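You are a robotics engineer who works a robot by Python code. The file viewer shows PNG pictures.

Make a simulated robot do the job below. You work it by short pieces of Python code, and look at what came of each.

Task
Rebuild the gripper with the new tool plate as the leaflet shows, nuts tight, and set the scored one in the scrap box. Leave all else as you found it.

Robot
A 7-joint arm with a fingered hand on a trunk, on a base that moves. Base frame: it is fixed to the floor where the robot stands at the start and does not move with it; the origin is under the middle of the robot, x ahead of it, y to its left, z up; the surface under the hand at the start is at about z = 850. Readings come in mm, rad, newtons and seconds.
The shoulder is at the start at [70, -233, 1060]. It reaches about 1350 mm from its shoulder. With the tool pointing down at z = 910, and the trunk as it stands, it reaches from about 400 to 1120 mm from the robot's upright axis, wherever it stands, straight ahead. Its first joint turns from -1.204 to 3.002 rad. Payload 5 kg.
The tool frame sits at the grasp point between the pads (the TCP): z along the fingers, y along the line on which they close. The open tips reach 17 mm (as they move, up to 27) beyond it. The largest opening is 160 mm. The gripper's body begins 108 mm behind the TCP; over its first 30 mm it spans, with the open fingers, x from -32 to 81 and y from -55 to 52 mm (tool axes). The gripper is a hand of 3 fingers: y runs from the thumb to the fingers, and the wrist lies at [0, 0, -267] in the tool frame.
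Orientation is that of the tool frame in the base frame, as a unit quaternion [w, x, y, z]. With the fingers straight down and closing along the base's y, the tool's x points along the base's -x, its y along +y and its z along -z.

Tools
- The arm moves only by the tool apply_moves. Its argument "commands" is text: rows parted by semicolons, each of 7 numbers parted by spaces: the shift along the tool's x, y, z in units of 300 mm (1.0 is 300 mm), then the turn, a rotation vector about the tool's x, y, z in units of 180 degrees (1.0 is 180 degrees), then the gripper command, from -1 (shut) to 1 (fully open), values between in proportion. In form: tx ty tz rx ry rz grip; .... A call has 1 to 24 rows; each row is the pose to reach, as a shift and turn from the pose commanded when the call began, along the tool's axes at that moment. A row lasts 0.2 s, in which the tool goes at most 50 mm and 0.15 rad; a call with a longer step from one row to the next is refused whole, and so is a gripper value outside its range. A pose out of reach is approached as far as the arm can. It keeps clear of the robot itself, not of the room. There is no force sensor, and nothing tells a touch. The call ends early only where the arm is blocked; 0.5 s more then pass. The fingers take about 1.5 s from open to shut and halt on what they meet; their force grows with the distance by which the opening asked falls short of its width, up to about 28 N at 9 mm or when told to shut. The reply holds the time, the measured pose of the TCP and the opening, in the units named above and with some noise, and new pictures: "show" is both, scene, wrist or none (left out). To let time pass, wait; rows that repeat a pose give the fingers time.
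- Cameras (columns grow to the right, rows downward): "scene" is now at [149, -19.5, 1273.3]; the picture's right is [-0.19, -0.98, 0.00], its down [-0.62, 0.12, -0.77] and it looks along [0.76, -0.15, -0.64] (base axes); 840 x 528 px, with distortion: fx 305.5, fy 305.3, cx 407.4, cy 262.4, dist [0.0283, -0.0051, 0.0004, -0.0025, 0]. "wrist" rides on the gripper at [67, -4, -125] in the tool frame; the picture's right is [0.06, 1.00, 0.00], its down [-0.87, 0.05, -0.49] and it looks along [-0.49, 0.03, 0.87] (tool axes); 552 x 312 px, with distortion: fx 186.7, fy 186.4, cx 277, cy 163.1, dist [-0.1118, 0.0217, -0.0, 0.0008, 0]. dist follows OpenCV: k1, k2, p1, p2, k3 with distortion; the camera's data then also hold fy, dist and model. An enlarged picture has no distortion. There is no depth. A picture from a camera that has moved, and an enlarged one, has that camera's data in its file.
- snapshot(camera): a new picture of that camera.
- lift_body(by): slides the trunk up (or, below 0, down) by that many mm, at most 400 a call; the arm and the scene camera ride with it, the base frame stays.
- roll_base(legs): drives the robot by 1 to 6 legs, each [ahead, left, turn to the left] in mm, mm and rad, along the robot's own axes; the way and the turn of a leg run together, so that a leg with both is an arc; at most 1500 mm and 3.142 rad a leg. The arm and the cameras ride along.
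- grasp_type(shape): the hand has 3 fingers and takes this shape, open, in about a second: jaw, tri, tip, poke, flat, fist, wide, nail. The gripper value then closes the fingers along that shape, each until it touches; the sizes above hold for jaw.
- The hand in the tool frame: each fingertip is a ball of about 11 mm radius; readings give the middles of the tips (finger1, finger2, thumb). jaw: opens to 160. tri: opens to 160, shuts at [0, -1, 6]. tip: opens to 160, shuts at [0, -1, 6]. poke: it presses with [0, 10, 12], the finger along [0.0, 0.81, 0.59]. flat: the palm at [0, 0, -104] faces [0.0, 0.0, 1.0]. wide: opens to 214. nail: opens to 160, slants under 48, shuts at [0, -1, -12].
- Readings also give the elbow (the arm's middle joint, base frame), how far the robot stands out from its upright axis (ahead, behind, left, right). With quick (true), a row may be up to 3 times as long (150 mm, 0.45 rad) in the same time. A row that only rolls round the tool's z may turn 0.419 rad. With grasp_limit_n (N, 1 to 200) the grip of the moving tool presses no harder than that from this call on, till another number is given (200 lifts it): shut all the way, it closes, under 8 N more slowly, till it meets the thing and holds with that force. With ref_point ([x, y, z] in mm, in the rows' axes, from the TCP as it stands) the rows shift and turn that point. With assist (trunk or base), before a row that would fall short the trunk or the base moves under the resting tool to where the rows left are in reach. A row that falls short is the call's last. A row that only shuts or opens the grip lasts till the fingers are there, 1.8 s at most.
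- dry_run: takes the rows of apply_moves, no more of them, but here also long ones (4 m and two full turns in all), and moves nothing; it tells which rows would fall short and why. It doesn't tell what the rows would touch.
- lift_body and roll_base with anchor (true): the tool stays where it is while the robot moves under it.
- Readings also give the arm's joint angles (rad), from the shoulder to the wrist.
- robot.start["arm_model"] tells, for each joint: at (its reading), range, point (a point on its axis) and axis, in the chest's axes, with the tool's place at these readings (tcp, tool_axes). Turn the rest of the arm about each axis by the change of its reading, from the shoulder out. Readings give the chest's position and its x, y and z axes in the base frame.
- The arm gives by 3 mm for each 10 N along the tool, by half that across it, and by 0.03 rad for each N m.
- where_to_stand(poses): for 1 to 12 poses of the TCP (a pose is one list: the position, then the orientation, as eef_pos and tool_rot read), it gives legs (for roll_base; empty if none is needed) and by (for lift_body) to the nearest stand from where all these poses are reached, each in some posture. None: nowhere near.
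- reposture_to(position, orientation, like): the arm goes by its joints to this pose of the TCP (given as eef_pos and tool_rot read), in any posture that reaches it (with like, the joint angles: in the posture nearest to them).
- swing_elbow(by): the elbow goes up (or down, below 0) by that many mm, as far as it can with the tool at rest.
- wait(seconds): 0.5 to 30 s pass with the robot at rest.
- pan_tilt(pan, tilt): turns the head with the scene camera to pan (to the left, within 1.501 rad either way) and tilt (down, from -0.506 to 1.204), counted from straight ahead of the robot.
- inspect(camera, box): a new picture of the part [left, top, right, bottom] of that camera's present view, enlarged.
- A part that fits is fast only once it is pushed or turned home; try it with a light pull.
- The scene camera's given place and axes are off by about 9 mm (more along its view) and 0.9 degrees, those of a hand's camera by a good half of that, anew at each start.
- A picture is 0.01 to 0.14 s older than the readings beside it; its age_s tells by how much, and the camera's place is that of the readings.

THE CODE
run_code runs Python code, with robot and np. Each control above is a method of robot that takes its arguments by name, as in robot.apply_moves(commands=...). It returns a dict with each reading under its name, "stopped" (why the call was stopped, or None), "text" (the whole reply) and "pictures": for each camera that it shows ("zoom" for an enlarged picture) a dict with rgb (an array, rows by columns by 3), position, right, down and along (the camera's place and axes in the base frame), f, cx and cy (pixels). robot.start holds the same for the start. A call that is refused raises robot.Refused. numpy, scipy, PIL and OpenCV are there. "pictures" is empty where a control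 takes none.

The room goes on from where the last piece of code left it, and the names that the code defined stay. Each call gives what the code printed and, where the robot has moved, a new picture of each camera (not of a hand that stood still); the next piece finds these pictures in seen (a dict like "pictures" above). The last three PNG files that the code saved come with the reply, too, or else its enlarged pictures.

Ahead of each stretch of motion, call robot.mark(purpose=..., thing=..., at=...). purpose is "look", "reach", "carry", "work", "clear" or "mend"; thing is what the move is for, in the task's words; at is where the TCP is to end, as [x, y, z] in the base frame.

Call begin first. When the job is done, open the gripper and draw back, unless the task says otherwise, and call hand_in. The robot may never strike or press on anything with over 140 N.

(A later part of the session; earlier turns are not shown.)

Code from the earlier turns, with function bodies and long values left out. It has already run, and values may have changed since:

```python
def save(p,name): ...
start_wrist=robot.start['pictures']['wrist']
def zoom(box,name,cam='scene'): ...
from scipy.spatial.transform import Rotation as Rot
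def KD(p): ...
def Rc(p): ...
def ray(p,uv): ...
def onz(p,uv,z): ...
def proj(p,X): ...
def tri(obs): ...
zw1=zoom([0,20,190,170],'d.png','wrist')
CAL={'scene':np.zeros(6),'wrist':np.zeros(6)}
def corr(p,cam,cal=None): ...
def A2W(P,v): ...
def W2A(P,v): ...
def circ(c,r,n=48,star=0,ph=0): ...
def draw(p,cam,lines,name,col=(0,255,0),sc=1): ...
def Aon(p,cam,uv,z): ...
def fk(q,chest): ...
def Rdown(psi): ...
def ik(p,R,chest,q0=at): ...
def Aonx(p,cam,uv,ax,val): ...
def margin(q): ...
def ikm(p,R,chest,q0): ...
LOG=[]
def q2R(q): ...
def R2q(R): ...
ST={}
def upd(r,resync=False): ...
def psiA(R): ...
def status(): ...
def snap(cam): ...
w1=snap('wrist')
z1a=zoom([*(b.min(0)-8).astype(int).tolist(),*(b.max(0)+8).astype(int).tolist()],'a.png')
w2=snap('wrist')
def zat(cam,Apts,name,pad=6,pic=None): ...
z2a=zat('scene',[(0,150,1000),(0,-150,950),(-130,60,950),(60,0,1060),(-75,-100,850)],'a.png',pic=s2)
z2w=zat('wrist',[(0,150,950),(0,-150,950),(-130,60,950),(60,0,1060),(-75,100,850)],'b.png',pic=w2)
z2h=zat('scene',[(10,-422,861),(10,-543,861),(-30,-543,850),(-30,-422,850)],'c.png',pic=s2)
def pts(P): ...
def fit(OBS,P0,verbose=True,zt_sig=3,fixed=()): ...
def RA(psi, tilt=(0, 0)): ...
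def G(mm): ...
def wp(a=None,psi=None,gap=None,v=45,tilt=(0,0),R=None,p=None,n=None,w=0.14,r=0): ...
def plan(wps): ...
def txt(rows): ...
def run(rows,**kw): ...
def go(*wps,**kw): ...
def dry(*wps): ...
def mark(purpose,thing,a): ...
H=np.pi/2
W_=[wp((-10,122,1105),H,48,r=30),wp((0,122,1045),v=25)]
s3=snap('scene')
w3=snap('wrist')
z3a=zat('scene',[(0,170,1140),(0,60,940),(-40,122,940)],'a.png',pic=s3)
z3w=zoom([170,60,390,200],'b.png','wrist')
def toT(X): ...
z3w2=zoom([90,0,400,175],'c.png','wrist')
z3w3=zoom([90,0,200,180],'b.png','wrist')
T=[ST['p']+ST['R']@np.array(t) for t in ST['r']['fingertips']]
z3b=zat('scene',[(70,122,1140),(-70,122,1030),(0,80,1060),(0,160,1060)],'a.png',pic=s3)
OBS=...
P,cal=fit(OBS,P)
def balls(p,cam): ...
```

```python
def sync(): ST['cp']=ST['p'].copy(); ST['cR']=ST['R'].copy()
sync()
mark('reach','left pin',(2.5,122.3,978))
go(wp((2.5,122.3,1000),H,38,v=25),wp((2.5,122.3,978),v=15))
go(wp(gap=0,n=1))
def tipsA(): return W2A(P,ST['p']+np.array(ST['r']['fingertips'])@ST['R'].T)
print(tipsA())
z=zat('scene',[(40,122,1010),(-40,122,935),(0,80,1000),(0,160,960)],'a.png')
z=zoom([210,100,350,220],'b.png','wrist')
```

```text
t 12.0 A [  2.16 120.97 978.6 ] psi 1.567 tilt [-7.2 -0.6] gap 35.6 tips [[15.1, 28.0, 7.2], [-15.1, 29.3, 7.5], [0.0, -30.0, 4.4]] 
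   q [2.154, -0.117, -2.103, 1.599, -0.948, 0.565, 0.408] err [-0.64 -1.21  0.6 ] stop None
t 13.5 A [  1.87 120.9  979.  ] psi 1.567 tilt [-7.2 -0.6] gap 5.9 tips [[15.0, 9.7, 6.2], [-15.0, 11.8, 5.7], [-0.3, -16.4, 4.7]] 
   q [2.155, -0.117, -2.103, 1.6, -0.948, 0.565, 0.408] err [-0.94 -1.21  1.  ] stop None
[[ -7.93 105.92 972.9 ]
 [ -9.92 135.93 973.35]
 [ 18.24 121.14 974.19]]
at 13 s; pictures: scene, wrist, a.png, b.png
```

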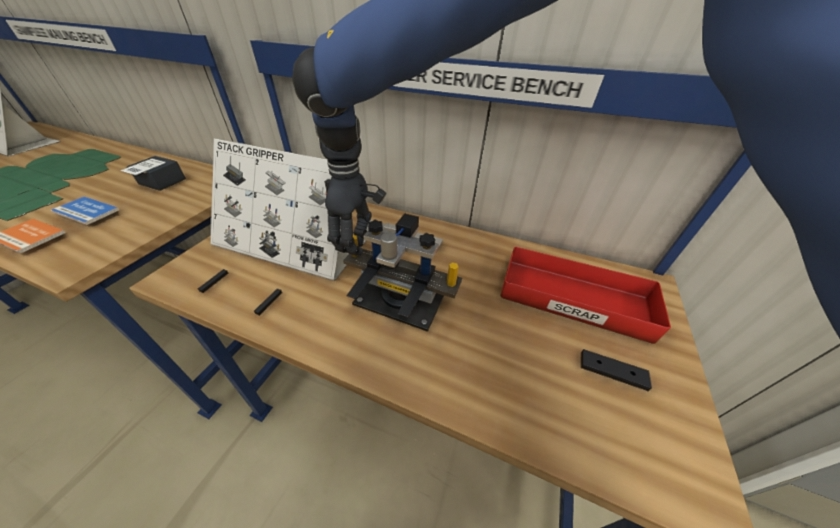

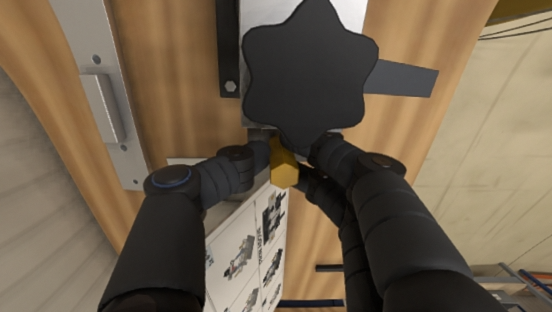

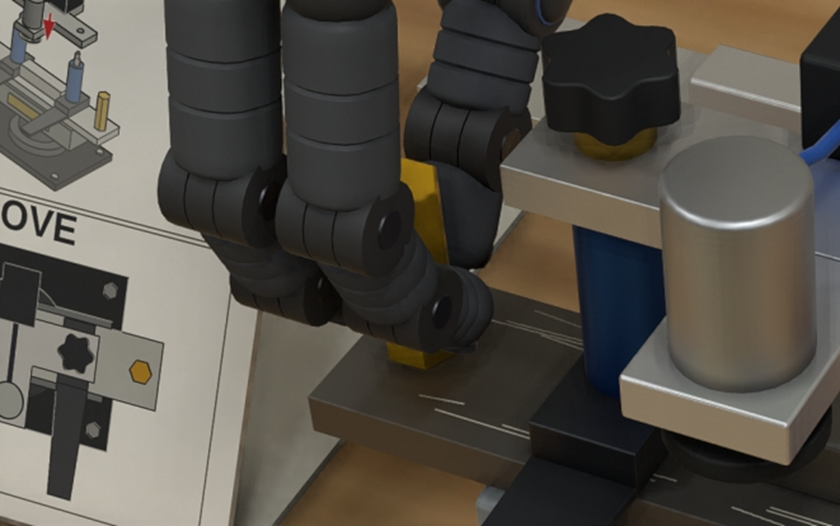

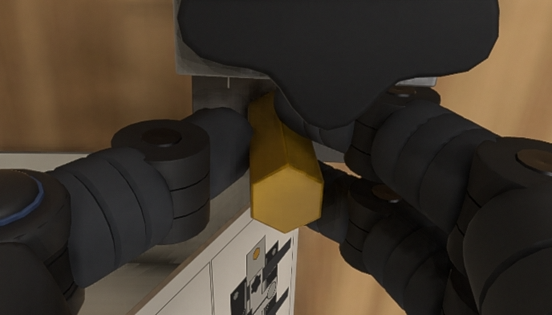

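```python
mark('work','left pin',(2.5,122.3,1008))
go(wp((2.5,122.3,990),v=4),wp((2.5,122.3,1008),v=9))
print(tipsA())
zp1=zat('scene',[(40,122,1040),(-40,122,935),(0,80,1000),(0,160,960)],'a.png')
zp1w=zoom([210,100,350,220],'b.png','wrist')
```

```text
t 15.0 A [   0.93  123.15 1009.2 ] psi 1.567 tilt [-6.9  2.2] gap 3.8 tips [[15.0, 9.7, 6.2], [-15.0, 11.8, 5.7], [0.3, -14.4, 3.9]] 
   q [2.194, -0.115, -2.096, 1.593, -0.953, 0.607, 0.403] err [-1.34  1.19  1.2 ] stop None
[[  -8.87  108.19 1003.06]
 [ -10.86  138.19 1003.59]
 [  15.3   122.8  1005.2 ]]
at 15 s; pictures: scene, wrist, a.png, b.png
```

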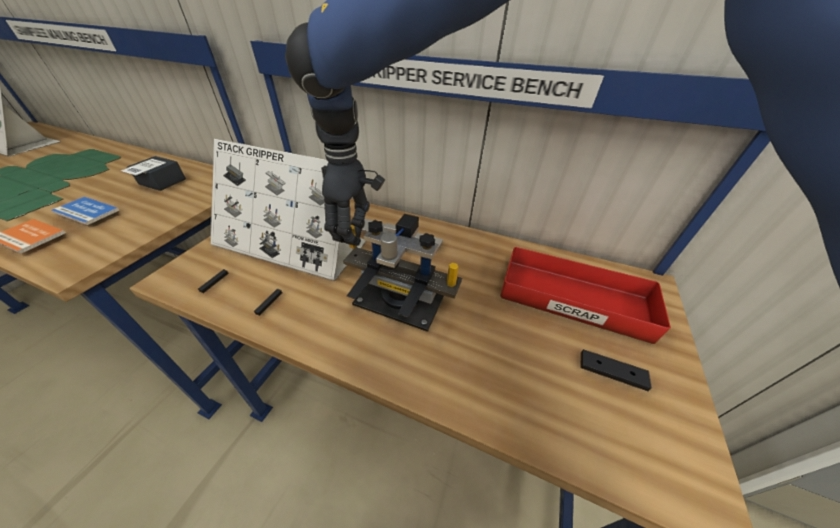

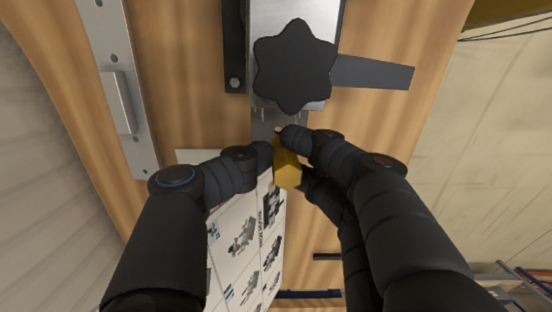

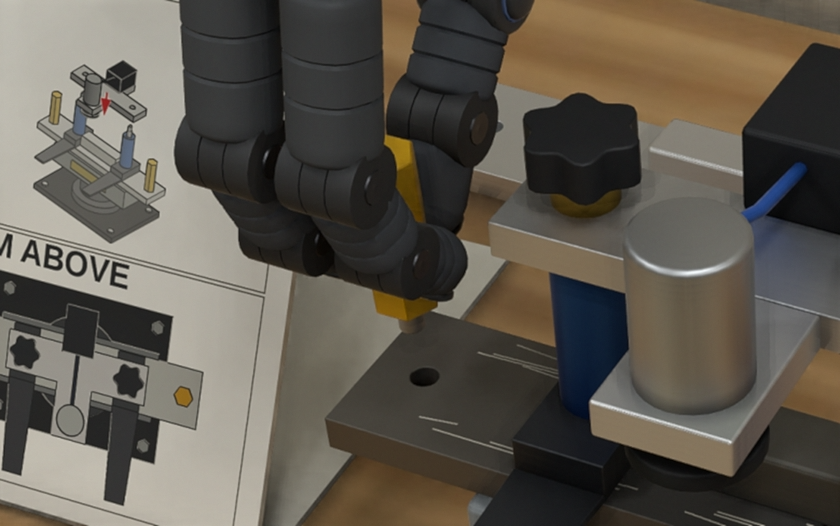

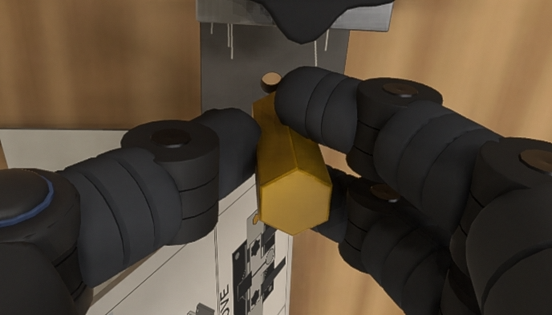

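```python
def onT(p,cam,uv,ax,val):
    o,d=ray(corr(p,cam),uv); o2=toT(o); d2=d@ST['R']; return o2+d2*(val-o2[ax])/d2[ax]
def T2W(X): return ST['p']+np.array(X,float)@ST['R'].T
hexuv=[(297,168),(331,181),(330,221),(294,235),(259,222),(261,181)]
for zz in(-22,-21,-20):
    t=np.array([onT(zp1w,'wrist',uv,2,zz) for uv in hexuv]); print(t.mean(0),np.linalg.norm(t-t.mean(0),axis=1))
zp2=zat('scene',[(15,122,985),(-15,122,940),(0,105,960),(0,140,960)],'a.png',pad=2)
print('hole',Aon(zp1,'scene',(424,377),P['zp1']),Aon(zp1w,'wrist',(271,81),P['zp1']),Aon(zp1,'scene',(409,377),P['zp1']),Aon(zp1,'scene',(439,377),P['zp1']))
print(onT(zp1,'scene',(411,329),2,43.5),onT(zp1,'scene',(411,329),1,3))
print([Aon(z2h,'scene',uv,P['hz']) for uv in[(249,178),(302,196),(568,283),(625,303)]])
d=pts(P);print(d['hhL'],d['hhR'])
for l in LOG: print(l['time'],l['eef_pos'],l['tool_rot'])
```

```text
[ -0.33   4.48 -22.  ] [ 9.84 10.56 10.82 10.29 11.01 10.6 ]
[ -0.99   4.59 -21.  ] [ 9.94 10.67 10.92 10.39 11.13 10.7 ]
[ -1.64   4.71 -20.  ] [10.04 10.78 11.03 10.49 11.24 10.81]
hole [  0.21 122.73 944.93] [  1.22 121.69 944.93] [ -1.65 126.97 944.93] [  2.08 118.49 944.93]
[-0.1   2.75 43.5 ] [ 0.08  3.   43.26]
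[array([ -11.05, -445.55,  863.2 ]), array([ -11.18, -455.75,  863.2 ]), array([ -11.01, -505.57,  863.2 ]), array([ -11.31, -515.91,  863.2 ])]
(np.float64(-11.226358436915293), np.float64(-450.47171725254054), np.float64(863.2023229759784)) (np.float64(-11.247519661174275), np.float64(-510.55060836582675), np.float64(863.2023229759784))
5.5 [557.2, 266.4, 1164.8] [-0.001, 0.0, 1.0, 0.001]
7.1 [387.3, 267.3, 1165.1] [-0.002, -0.001, 1.0, 0.001]
10.7 [519.9, 240.0, 1045.7] [0.003, -0.622, 0.783, -0.002]
12.0 [527.5, 240.1, 978.6] [-0.003, -0.619, 0.785, 0.002]
13.5 [527.2, 240.1, 979.0] [-0.003, -0.619, 0.785, 0.002]
15.0 [526.8, 242.5, 1009.2] [-0.002, -0.619, 0.785, 0.003]
at 15 s; pictures: a.png
```

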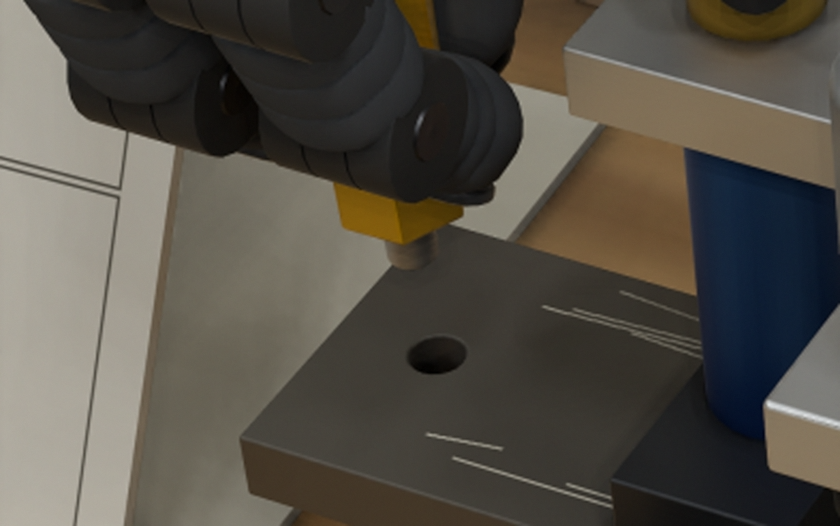

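```python
ST['cp']=ST['cp']+np.array([-1.0,0,1.0]); ST['cR']=Rot.from_rotvec([0,0.007,0]).as_matrix()@ST['cR']
print(ST['cR'][:2,2]*1000)
hL=np.array(pts(P)['hhL']);hR=np.array(pts(P)['hhR'])
tg=hL+[3,0,43.5+8]
W_=[wp((2.5,122,1140),H,v=40,r=45),wp((0,-130,1140),r=80),wp(tg+[0,0,60],r=30),wp(tg+[0,0,15],v=25),wp(tg,v=8)]
dry(*W_)
mark('carry','left pin',hL+[3,0,34])
go(*W_)
za=zat('scene',[hL+(25,0,45),hL+(-25,0,-10),hL+(0,25,0),hL+(0,-25,0)],'a.png',pad=2)
zw=zoom([230,100,330,190],'b.png','wrist')
```

```text
[-7.  0.]
23 rows
every row is in reach
fingertips at the last pose, as now bent (base frame): [[371.0, -326.0, 910.0], [376.0, -296.0, 910.0], [398.0, -317.0, 912.0]]
t 20.2 A [  -9.28 -451.07  918.4 ] psi 1.567 tilt [3.1 2.5] gap 4.2 tips [[15.0, 9.7, 6.2], [-15.0, 11.8, 5.7], [0.3, -14.4, 3.9]] 
   q [2.234, 0.93, -2.302, 2.33, -1.19, 0.152, -0.044] err [-1.16 -0.34  3.7 ] stop None
at 20 s; pictures: scene, wrist, a.png, b.png
```

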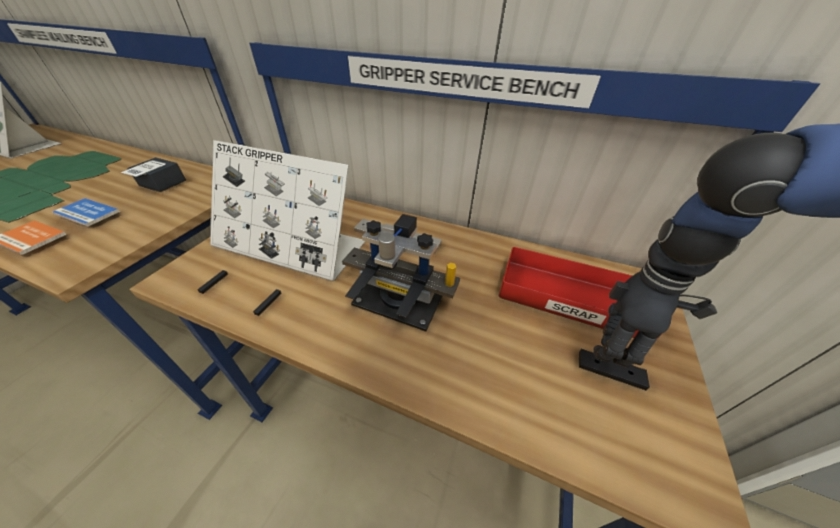

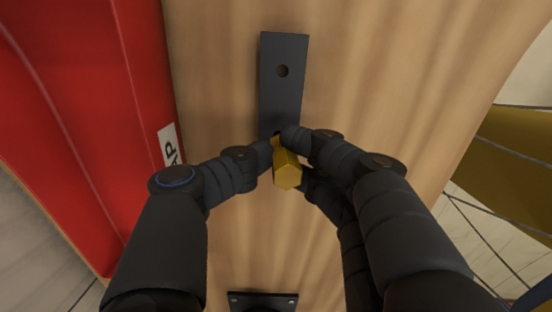

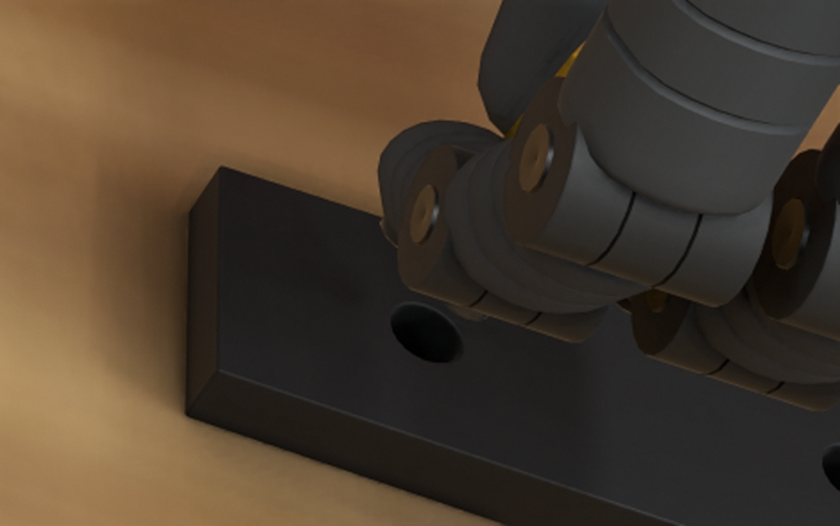

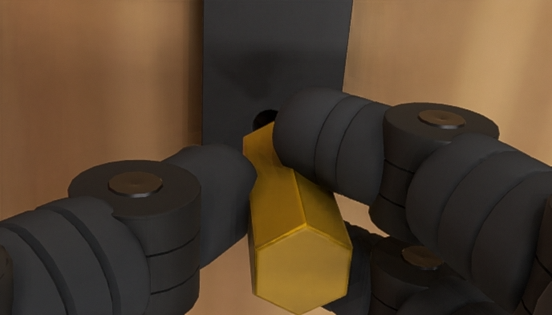

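```python
zw2_=zoom([240,25,325,100],'b.png','wrist')
print(ST['r']['text'])
print('scene hole',Aon(za,'scene',(427,332),P['hz']),'corner',Aon(za,'scene',(221,167),P['hz']),Aon(za,'scene',(218,371),P['hz']))
print('tip',W2A(P,T2W((0,3,43.5))))
L=[A2W(P,circ(h,5.15)) for h in(hL,hR)]+[T2W(circ((0,3,43.5),3.9))]+[A2W(P,[pts(P)[k] for k in('hFL','hFR','hBR','hBL','hFL')])]
draw(za,'scene',L,'a.png');draw(zw,'wrist',L,'c.png');draw(zw2_,'wrist',L,'b.png')
```

```text
time: 20.2
eef_pos: [384.9, -314.0, 918.4]
tool_rot: [0.002, -0.619, 0.785, 0.0]
finger_gap: 4.2
shape: jaw
fingertips: [[15.0, 9.7, 6.2], [-15.0, 11.8, 5.7], [0.3, -14.4, 3.9]]
joint angles: [2.234, 0.93, -2.302, 2.33, -1.19, 0.152, -0.044]
elbow: [197.9, -665.2, 1430.1]
joints allow a turn about the tool's z of: [2.967, -2.967]
trunk travel left (down, up): [-620.0, 320.0]
robot x, y, heading: [-176.1, 0.4, 0.008]
stands out: [628.0, 280.0, 280.0, 768.0]
chest position: [-168.8, -6.1, 1230.6]
chest axes: [[1.0, 0.0034, -0.0035], [-0.0034, 1.0, 0.0047], [0.0035, -0.0047, 1.0]]
head pan, tilt: [0.152, 0.721]
scene hole [ -11.23 -450.82  863.2 ] corner [   7.99 -420.93  863.2 ] [ -31.48 -420.86  863.2 ]
tip [ -12.17 -450.92  874.89]
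at 20 s; pictures: a.png, c.png, b.png
```

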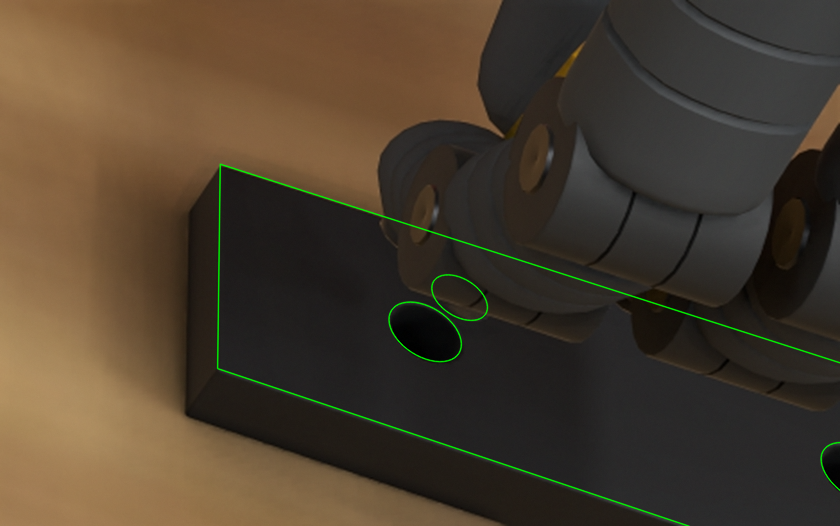

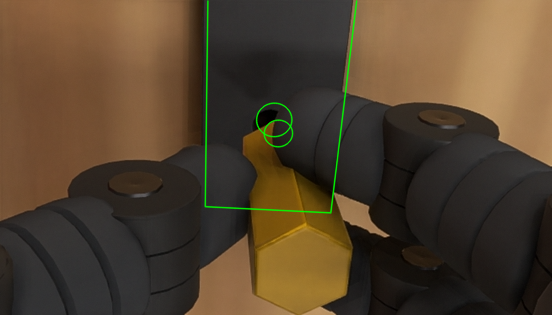

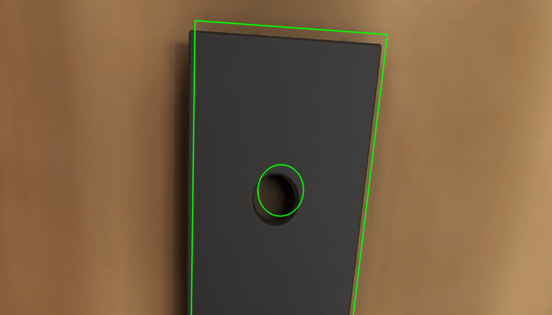

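```python
OBS+=[(zw2_,'wrist',dict(hBR=(189,30),hFR=(382,44),hhR=(275.5,198.5))),(za,'scene',dict(hhL=(427,332),hBL=(221,167),hFL=(218,371),hFLb=(185,413)))]
_pts2=pts
def pts(P):
    d=_pts2(P)
    for sn,sg in (('L',1),('R',-1)): d['ph'+sn]=(0,sg*P['yp'],P['zp1'])
    return d
OBS+=[(zp1w,'wrist',dict(phL=(271,81))),(zp2,'scene',dict(phL=(437,355),plFLt=(240,437),brFLt=(565,47)))]
Pold=dict(P)
P,cal=fit(OBS,P); CAL.update(cal)
hL=np.array(pts(P)['hhL']);hR=np.array(pts(P)['hhR'])
def hexa(c,r=10.4,ph=0): t=np.arange(7)*np.pi/3+ph; return np.c_[c[0]+r*np.cos(t),c[1]+r*np.sin(t),np.full(7,c[2])]
def pinlines(top,tip):
    top,tip=np.array(top,float),np.array(tip,float); bot=top+(tip-top)*55/65
    return [T2W(hexa(top)),T2W(hexa(bot)),T2W(circ(tip,3.9))]
L=[A2W(P,circ(h,5.15)) for h in(hL,hR)]+pinlines((-0.5,4.5,-21.5),(0,3,43.5))+[A2W(P,[pts(P)[k] for k in('hFL','hFR','hBR','hBL','hFL')])]
draw(za,'scene',L,'a.png');draw(zw,'wrist',L,'c.png',sc=1.6);draw(zw2_,'wrist',L,'b.png')
print(hL,W2A(P,T2W((0,3,43.5))))
```

```text
cost 109.20859965607559 n 530
{'X': (497.9, 0.5), 'Y': (123.4, 0.5), 'yaw': (-0.231, 0.001), 'zt': (850.1, 2.3), 's': (60.1, 0.1), 'Lb': (79.7, 0.2), 'wb': (19.8, 0.1), 'zb1': (1031.3, 2.3), 'zb0': (1020.2, 2.3), 'xf': (74.4, 0.3), 'wf': (19.8, 0.1), 'Lp': (139.8, 0.2), 'wp': (28.6, 0.2), 'zp1': (945.2, 2.3), 'zp0': (934.5, 2.3), 'wt': (14.7, 0.2), 'xt0': (27.5, 0.3), 'xt1': (26.8, 0.5), 'zt1': (960.1, 2.3), 'xtip': (124.6, 0.3), 'ztip': (948.1, 2.3), 'wbl': (10.7, 0.2), 'yp': (122.1, 0.2), 'zpin': (1000.5, 2.3), 'Lbase': (99.2, 0.3), 'xbase': (74.5, 0.4), 'zbase': (858.6, 2.3), 'ybolt': (85.1, 0.3), 'xbolt': (60.2, 0.3), 'zbolt': (861.8, 2.3), 'xv0': (13.3, 0.5), 'xv1': (60.2, 0.5), 'wv': (17.3, 0.2), 'zv': (1059.0, 2.3), 'nx': (228.7, 0.5), 'ny': (114.7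, 0.4), 'na': (-0.0103, 0.002), 'hx': (-11.2, 0.6), 'hy': (-479.6, 0.6), 'ha': (-0.0007, 0.002), 'hw': (19.8, 0.1), 'hl': (59.6, 0.1), 'hz': (863.6, 2.3), 'hs': (29.9, 0.1), 'zk': (1054.9, 2.3)}
scene [-3.95 -3.11 10.33] [-0.3  -0.67 -1.09]
wrist [-1.96  1.47  1.73] [0.29 0.27 0.09]
[[-0.07 -0.15  0.02 -0.05 -0.25  0.02]
 [-0.22 -0.48 -0.39 -0.22 -0.29 -0.  ]
 [ 0.56  0.19  0.09 -0.22  0.55  0.15]
 [-0.22 -0.02 -0.5   0.24 -0.05 -0.02]
 [ 0.02  0.14  0.26  0.13 -0.27 -0.26]
 [-0.09  0.04  0.25 -0.24 -0.03 -0.17]
 [-0.05  0.23 -0.06 -0.15 -0.13  0.1 ]
 [-0.17  0.02  0.24  0.45  0.63  0.16]
 [ 0.05 -0.35 -0.12  0.22  0.03  0.01]
 [-0.04 -0.07  0.04  0.21 -0.25 -0.08]
 [ 0.37  0.39  0.05 -0.25  0.23  0.04]]
[{'brFLt': [0.1, 2.9], 'brFLb': [4.0, 0.5]}, {'arJRt': [3.6, -0.6]}, {}, {}, {'tLBL': [-2.9, 1.0]}, {}, {'pinL': [-0.1, 2.6], 'baFRt': [-2.7, 3.9], 'brFRt': [-2.6, 1.1]}, {}, {'pinL': [-0.9, -3.0], 'knobL': [3.3, 1.5]}, {'brFLt': [3.6, 1.1]}, {}, {}, {}, {}, {'baFRt': [-2.1, 2.9]}, {'knobL': [-0.1, 2.5]}, {}, {'knobL': [-0.7, 3.7]}, {'knobL': [-1.3, 2.8]}, {}, {}, {}, {}]
[ -11.23 -449.61  863.63] [ -12.81 -451.49  874.89]
at 20 s; pictures: a.png, c.png, b.png
```

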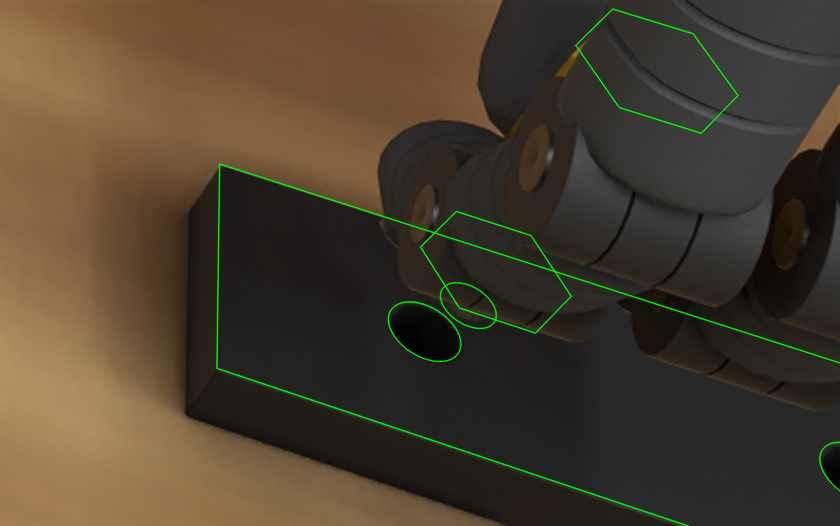

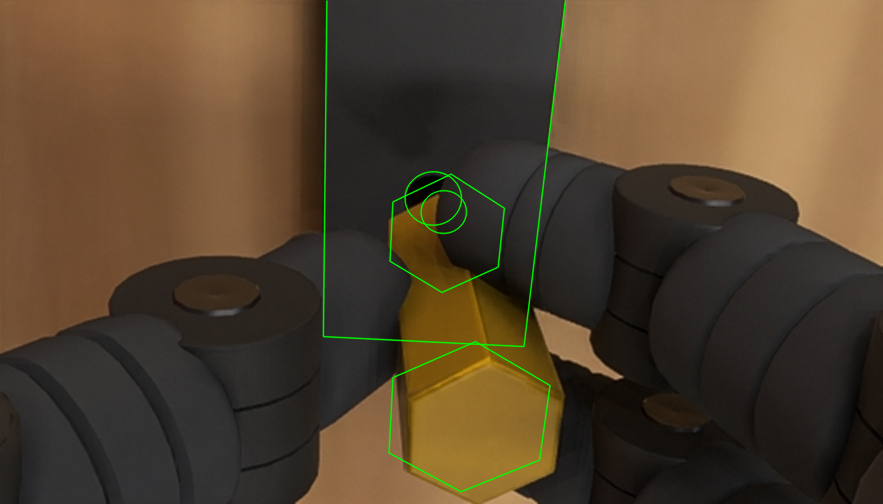

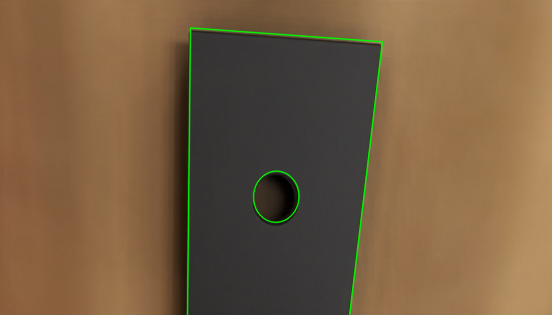

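```python
LOG0=dict(eef_pos=robot.start['eef_pos'],tool_rot=robot.start['tool_rot'])
for l,w in [(LOG0,start_wrist),(LOG0,zw1),(LOG[0],w1),(LOG[1],w2),(LOG[2],w3),(LOG[5],zp1w),(LOG[6],zw)]:
    R=q2R(l['tool_rot']); print(w['position'],(np.array(w['position'])-l['eef_pos'])@R,Rot.from_matrix(R.T@Rc(w)).as_rotvec()*1000)
def fkread(l):
    Rch=np.array(l['chest axes']).T; p,R,_=fk(np.array(l['joint angles']),np.zeros(3)); return np.array(l['chest position'])+Rch@p,Rch@R
for l in LOG:
    p,R=fkread(l); print(np.array(l['eef_pos'])-p,Rot.from_matrix(q2R(l['tool_rot'])@R.T).as_rotvec()*1000)
```

```text
[ 490.2  261.9 1120.5] [  65.2   -3.3 -123. ] [-411.64 -384.4  1472.75]
[ 490.4  261.4 1120.7] [  65.    -3.8 -123.2] [-411.45 -383.09 1473.06]
[ 490.2  262.4 1290. ] [  67.25   -3.75 -125.07] [-411.66 -386.9  1473.14]
[ 320.2  262.9 1287.4] [  67.6    -4.02 -122.04] [-410.25 -386.32 1471.85]
[ 508.   174.4 1168.9] [  66.32   -4.09 -123.32] [-412.12 -385.74 1471.64]
[ 516.8  175.9 1131.7] [  67.03   -4.93 -122.58] [-410.74 -384.59 1474.44]
[ 372.2 -379.2 1041.1] [  65.98   -3.16 -122.9 ] [-411.12 -385.82 1474.4 ]
[ 4.07 -0.94 -3.81] [ 1.52  3.9  -2.27]
[ 5.3   1.24 -2.53] [ 1.61  2.57 -0.46]
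[ 4.36 -1.11 -3.65] [-0.37  2.08 -1.44]
[ 5.09 -1.34 -3.31] [0.9  4.1  2.44]
[ 5.43 -1.16 -3.4 ] [1.42 4.8  1.75]
[ 3.65  1.36 -3.2 ] [4.59 5.61 2.02]
[ 4.1  -0.38 -2.45] [ 1.92  3.15 -0.24]
at 20 s; pictures: none, as the robot has not moved
```

```python
pairs=[(LOG0,start_wrist),(LOG[0],w1),(LOG[1],w2),(LOG[2],w3),(LOG[5],zp1w),(LOG[6],zw)]
Mt=np.array([66.6,-3.9,-123.0]); MR=Rot.from_matrix([q2R(l['tool_rot']).T@Rc(w) for l,w in pairs]).mean().as_matrix()
def toolfrom(w): R=Rc(w)@MR.T; return np.array(w['position'])-R@Mt,R
NOISE=[]
def upd(r,resync=False):
    ST['r']=r; w=snap('wrist'); ST['w']=w; ST['p'],ST['R']=toolfrom(w)
    NOISE.append(np.r_[(np.array(r['eef_pos'])-ST['p'])@ST['R'],1000*Rot.from_matrix(ST['R'].T@q2R(r['tool_rot'])).as_rotvec()])
    LOG.append({**{k:v for k,v in r.items() if k not in('pictures','text')},'p':ST['p'],'R':ST['R'],'cp':ST['cp'].copy(),'cR':ST['cR'].copy()})
    if resync: sync()
    return r
def status():
    r=ST['r']; e=W2A(P,ST['p'])-W2A(P,ST['cp']); Rz=Rot.from_rotvec([0,0,-P['yaw']]).as_matrix()
    print('t',r['time'],'A',W2A(P,ST['p']),'psi %.3f'%psiA(ST['R']),'err',e,'rerr',(Rz@Rot.from_matrix(ST['R']@ST['cR'].T).as_rotvec()*1000).round(1),'gap',r['finger_gap'],'tips',r['fingertips'],'\n   q',r['joint angles'],'stop',r['stopped'])
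for l,w in pairs:
    p,R=toolfrom(w); print(W2A(P,p),R[:2,2]*1000)
# pin in hand from the pictures taken just after pulling it
ST['p'],ST['R']=toolfrom(zp1w)
t=np.array([onT(zp1w,'wrist',uv,2,-21.5) for uv in hexuv]); top=t.mean(0); print('top',top)
print('tip',onT(zp1,'scene',(411,329),2,43.5),onT(zp2,'scene',(412,255),2,43.5))
draw(zp1w,'wrist',pinlines(top,(0,3,43.5)),'b.png',sc=1.6)
upd(ST['r']); status()
L=[A2W(P,circ(h,5.15)) for h in(hL,hR)]+pinlines(top,(0,3,43.5))
draw(za,'scene',L,'a.png');draw(zw,'wrist',L,'c.png',sc=1.6)
print(hL,W2A(P,T2W((0,3,43.5))))
```

```text
[ 24.59 152.25 997.47] [-0.54  0.89]
[  24.43  152.74 1166.94] [-0.92  1.56]
[-141.59  114.32 1164.13] [-4.07  0.65]
[  -5.25  118.92 1046.07] [7.19 1.34]
[   1.84  122.01 1008.7 ] [-7.7   1.29]
[ -10.58 -451.02  918.3 ] [2.99 2.44]
top [ -1.72   5.93 -21.5 ]
tip [-1.58  2.92 43.5 ] [-2.04  1.77 43.5 ]
t 20.2 A [ -10.58 -451.02  918.3 ] psi 1.565 err [-1.72  0.03  3.59] rerr [ 3.1 -2.3 -4.8] gap 4.2 tips [[15.0, 9.7, 6.2], [-15.0, 11.8, 5.7], [0.3, -14.4, 3.9]] 
   q [2.234, 0.93, -2.302, 2.33, -1.19, 0.152, -0.044] stop None
[ -11.23 -449.61  863.63] [ -13.48 -450.87  874.79]
at 20 s; pictures: b.png, a.png, c.png
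```

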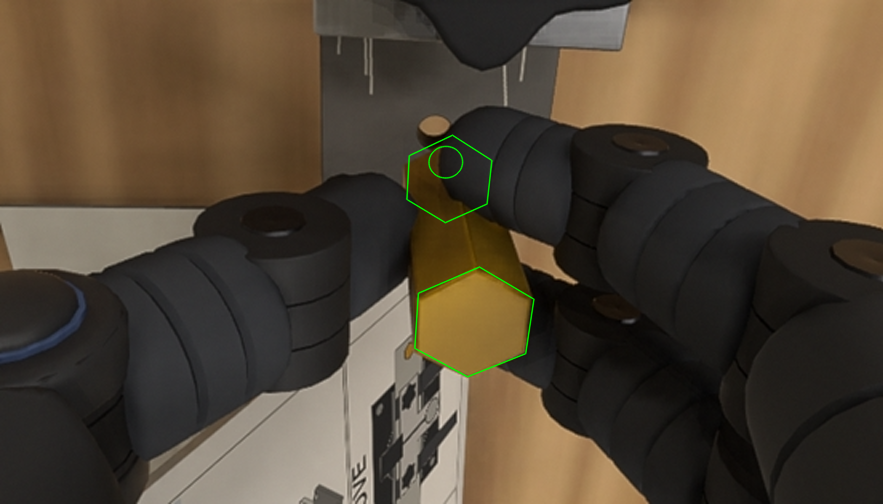

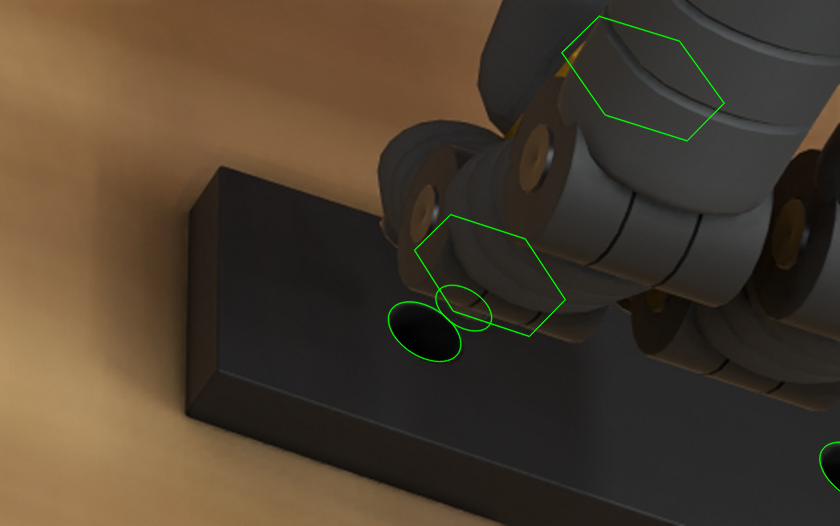

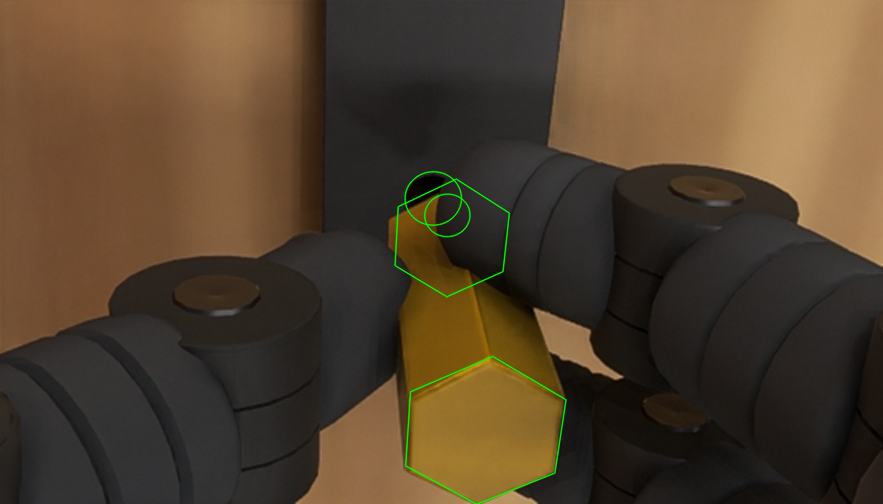

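```python
def align(R,axT):   # smallest turn of R that makes the held axis point straight down
    a=R@(np.array(axT,float)/np.linalg.norm(axT)); v=np.cross(a,[0,0,-1.]); s=np.linalg.norm(v)
    return Rot.from_rotvec(v/s*np.arcsin(s)).as_matrix()@R if s>1e-9 else R
def errs(): return ST['p']-ST['cp'],ST['R']@ST['cR'].T
def put(ptT,a,R,e=None,**kw):  # waypoint that brings the tool point ptT to a (gripper frame), less the standing error e
    p=A2W(P,a)-R@np.array(ptT,float)
    if e is not None: p=p-e[0]; R=e[1].T@R
    return wp(p=p,R=R,**kw)
top=np.array([-1.7,5.9,-21.5]);tip=np.array([-2.0,1.6,43.5])
Rp=align(RA(H),tip-top); e=errs()
mark('carry','left pin',hL+[3,0,34])
go(put(tip,hL+[0,0,2.5],Rp,e,n=3))
print('tip',W2A(P,T2W(tip))-hL,'axis',ST['R']@(tip-top)/65*1000)
za=zat('scene',[hL+(25,0,45),hL+(-25,0,-10),hL+(0,25,0),hL+(0,-25,0)],'a.png',pad=2)
zw=zoom([230,100,330,190],'b.png','wrist')
L=[A2W(P,circ(h,5.15)) for h in(hL,hR)]+pinlines(top,tip)
draw(zw,'wrist',L,'c.png',sc=1.6)
```

```text
t 21.2 A [  -7.46 -452.09  907.04] psi 1.573 err [-2.42 -0.66  1.2 ] rerr [ 0.7 -4.3 -2. ] gap 4.2 tips [[15.0, 9.7, 6.2], [-15.0, 11.8, 5.7], [0.3, -14.4, 3.9]] 
   q [2.162, 0.935, -2.244, 2.278, -1.234, 0.202, -0.089] stop None
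tip [-0.63 -0.8   0.09] axis [    1.31    -2.79 -1002.19]
at 21 s; pictures: scene, wrist, a.png, b.png, c.png
```

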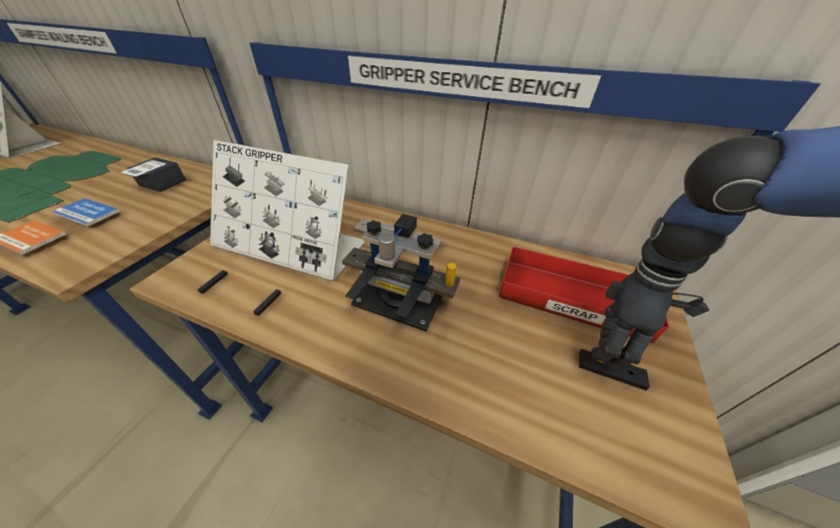

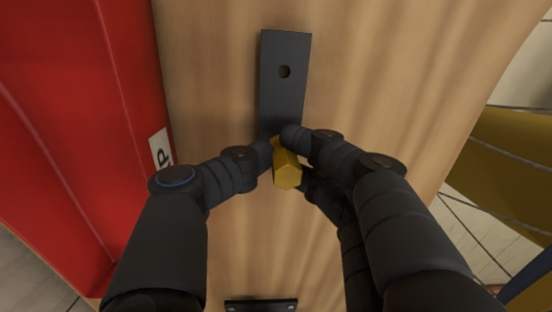

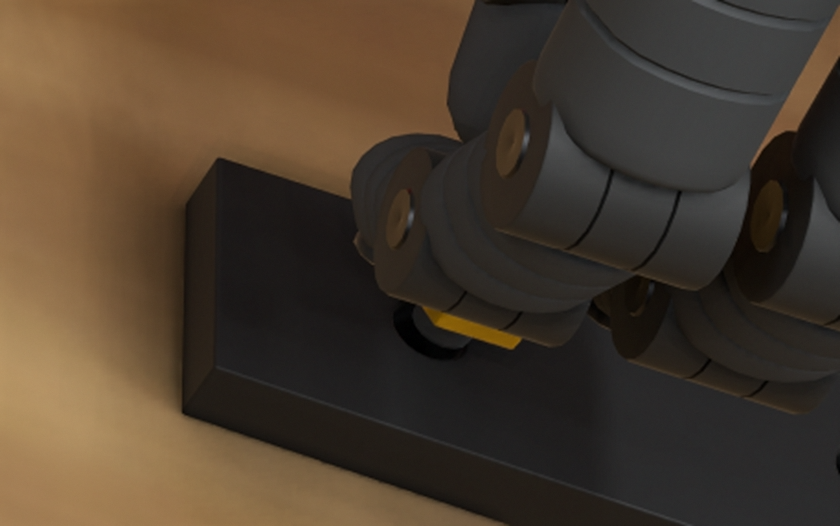

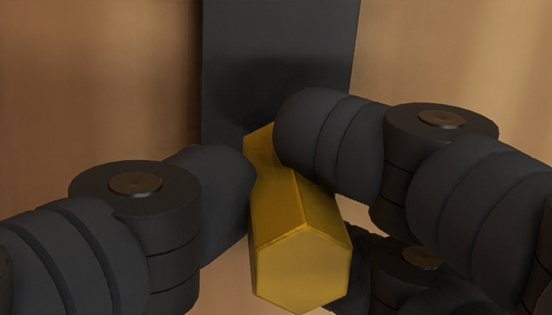

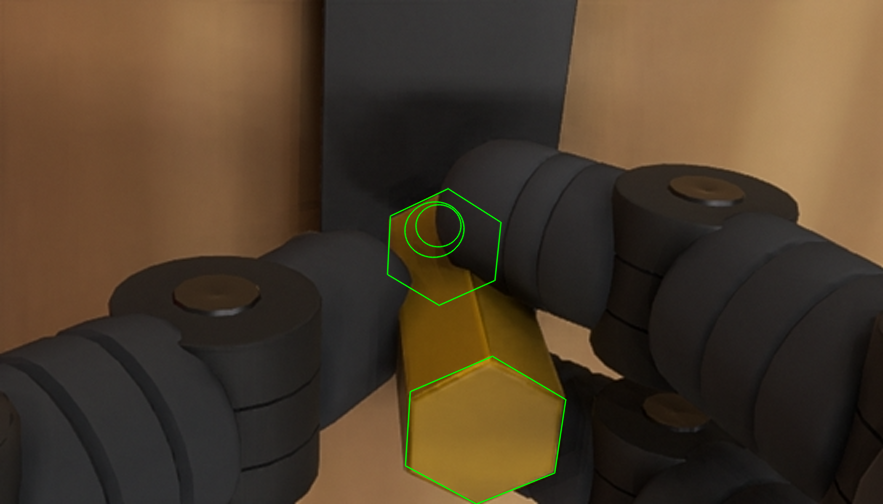

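```python
def rel(d,**kw):  # shift of the commanded pose in the gripper's frame
    return wp(a=W2A(P,ST['cp'])+np.array(d,float),**kw)
go(rel((0.4,0.6,-1),n=1),rel((0.5,0.7,-10.3),n=3))
print('tip',W2A(P,T2W(tip))-hL)
za=zat('scene',[hL+(25,0,45),hL+(-25,0,-10),hL+(0,25,0),hL+(0,-25,0)],'a.png',pad=2)
zw=zoom([230,100,330,190],'b.png','wrist')
```

```text
t 22.5 A [  -6.92 -451.96  896.91] psi 1.573 err [-2.38 -1.23  1.37] rerr [ 3.3 -4.5 -2.9] gap 4.0 tips [[15.0, 9.7, 6.2], [-15.2, 11.2, 6.1], [0.3, -14.4, 3.9]] 
   q [2.142, 0.932, -2.246, 2.272, -1.225, 0.183, -0.089] stop None
tip [ -0.07  -0.55 -10.04]
at 22 s; pictures: scene, wrist, a.png, b.png
```

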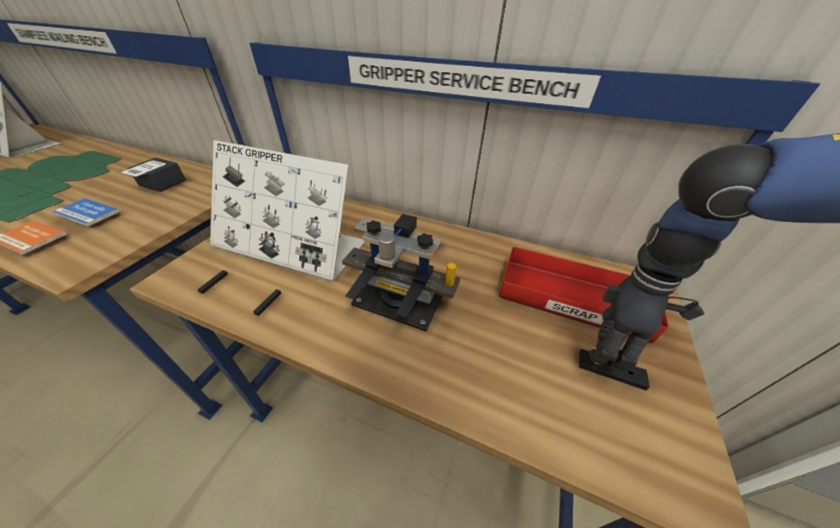

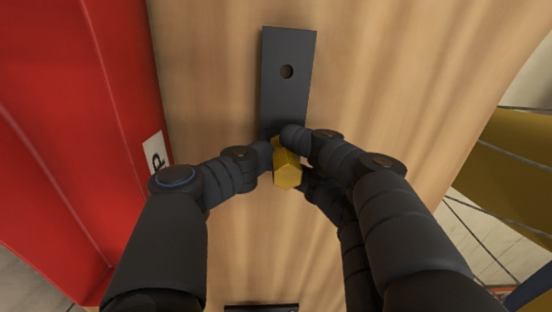

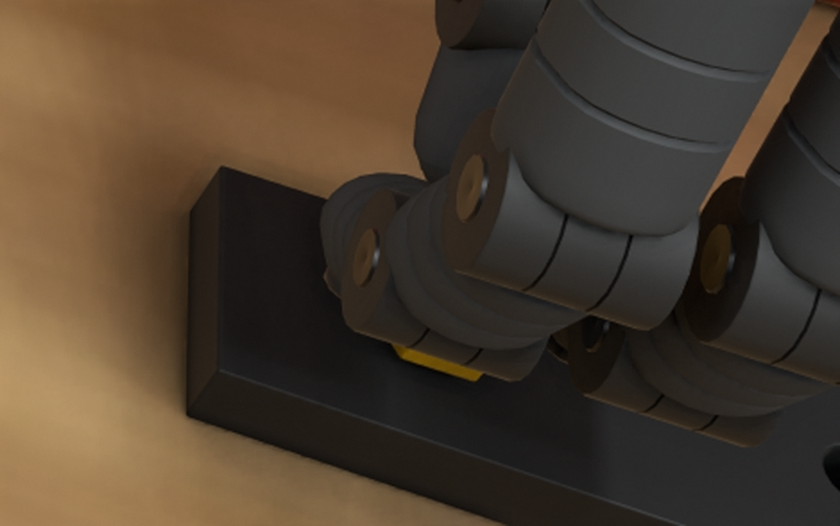

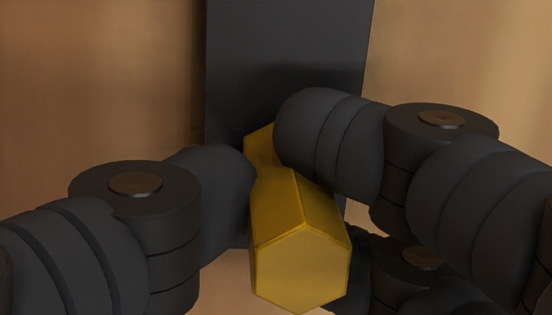

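```python
REC={}
REC['holdL']=dict(cp=ST['cp'].copy(),cR=ST['cR'].copy(),p=ST['p'].copy(),R=ST['R'].copy())
mark('clear','left pin',hL+[3,0,100])
go(wp(gap=36,n=1))
pR=np.array([0,-P['yp'],P['zp1']-10])
mark('reach','right pin',pR+[4,0,44])
go(rel((0,0,40),v=20),wp((-7,-440,1000),r=40),put(tip,pR+[0,-30,125],Rp,r=30),put(tip,pR+[0,0,60],Rp,v=30),put(tip,pR+[0,0,12],Rp,v=20))
print('tip',W2A(P,T2W(tip))-pR)
za=zat('scene',[hL+(25,0,65),hL+(-25,0,-10),hL+(0,25,0),hL+(0,-75,0)],'a.png',pad=2)
zb=zat('scene',[(40,-122,1040),(-40,-122,935),(0,-60,1000),(0,-160,960)],'b.png')
```

```text
t 24.0 A [  -6.94 -451.95  896.92] psi 1.573 err [-2.4  -1.21  1.38] rerr [ 3.4 -4.3 -2.9] gap 36.3 tips [[15.6, 29.6, 6.2], [-15.0, 28.3, 6.5], [0.0, -29.1, 5.8]] 
   q [2.142, 0.932, -2.246, 2.272, -1.225, 0.183, -0.091] stop None
t 27.9 A [   4.85 -125.29  993.3 ] psi 1.570 err [ 0.38 -1.38  2.83] rerr [-1.2 -3.  -0.6] gap 35.6 tips [[15.6, 29.6, 6.2], [-14.9, 27.6, 7.5], [0.1, -29.8, 4.9]] 
   q [2.107, 0.354, -1.991, 1.99, -1.157, 0.428, 0.271] stop None
tip [ 0.51 -1.44 14.81]
at 28 s; pictures: scene, wrist, a.png, b.png
```

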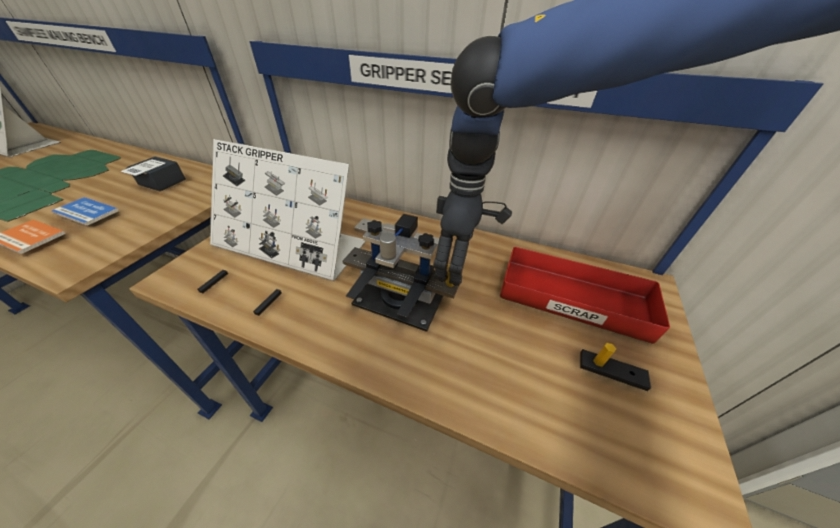

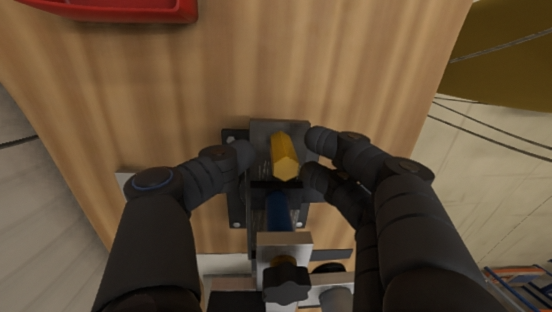

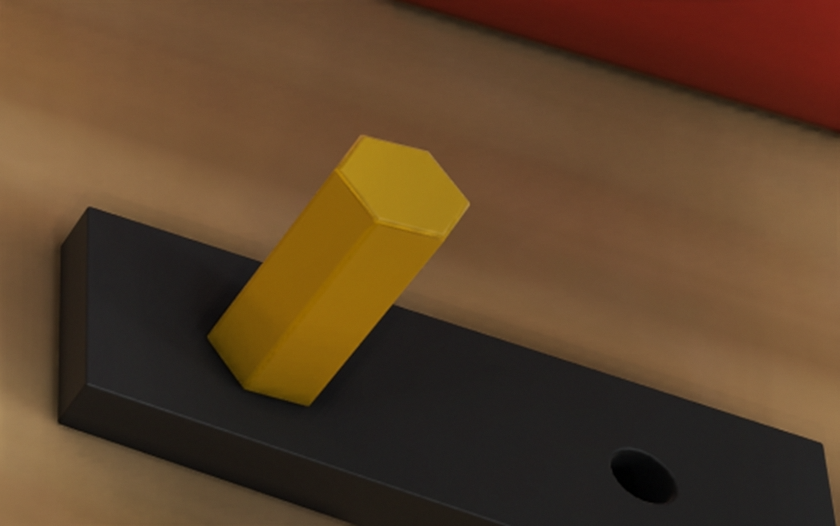

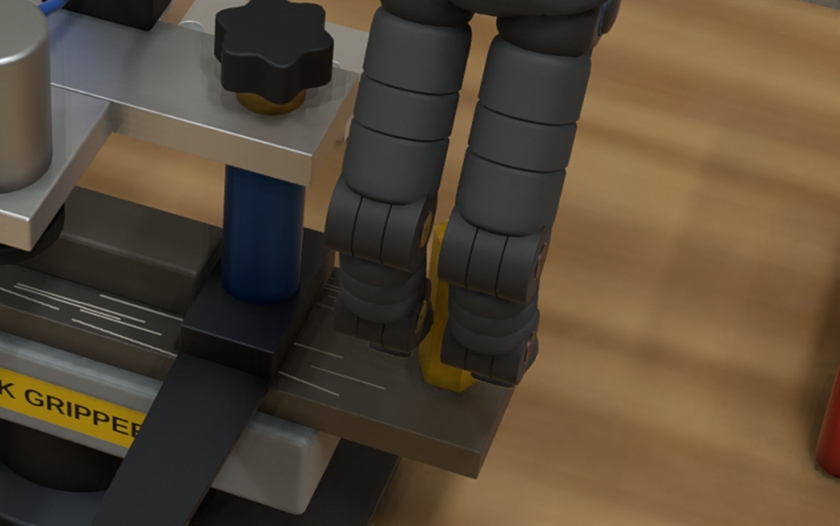

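```python
e=errs(); e=(e[0]*[1,1,0]+[0,0,1.2],e[1])
go(put(tip,pR+[0,-0.8,0],Rp,e,n=2),wp(gap=0,n=1))
print('tip',W2A(P,T2W(tip))-pR)
mark('work','right pin',pR+[4,0,74])
go(rel((0,0,12),v=4),rel((0,0,30),v=9))
zp1=zat('scene',[(15,-122,1030),(-15,-122,940),(0,-105,960),(0,-140,960)],'a.png',pad=2)
zp1w=zoom([230,100,330,200],'b.png','wrist')
draw(zp1w,'wrist',pinlines(top,tip),'c.png',sc=1.6)
```

```text
t 30.4 A [   3.54 -123.7   978.42] psi 1.575 err [-0.55 -0.38  1.15] rerr [-2.2 -6.   3.5] gap 5.3 tips [[15.2, 10.5, 7.0], [-15.8, 11.2, 6.4], [-0.1, -17.1, 4.8]] 
   q [2.087, 0.349, -1.995, 1.991, -1.152, 0.407, 0.274] stop None
tip [-0.81  0.15 -0.07]
t 31.9 A [   3.   -124.72 1009.89] psi 1.572 err [-1.09 -1.4   2.62] rerr [-2.4 -7.3  0.6] gap 3.8 tips [[14.7, 10.5, 5.8], [-14.4, 10.8, 7.0], [0.3, -13.3, 4.4]] 
   q [2.131, 0.354, -1.983, 1.986, -1.164, 0.456, 0.269] stop None
at 32 s; pictures: scene, wrist, a.png, b.png, c.png
```

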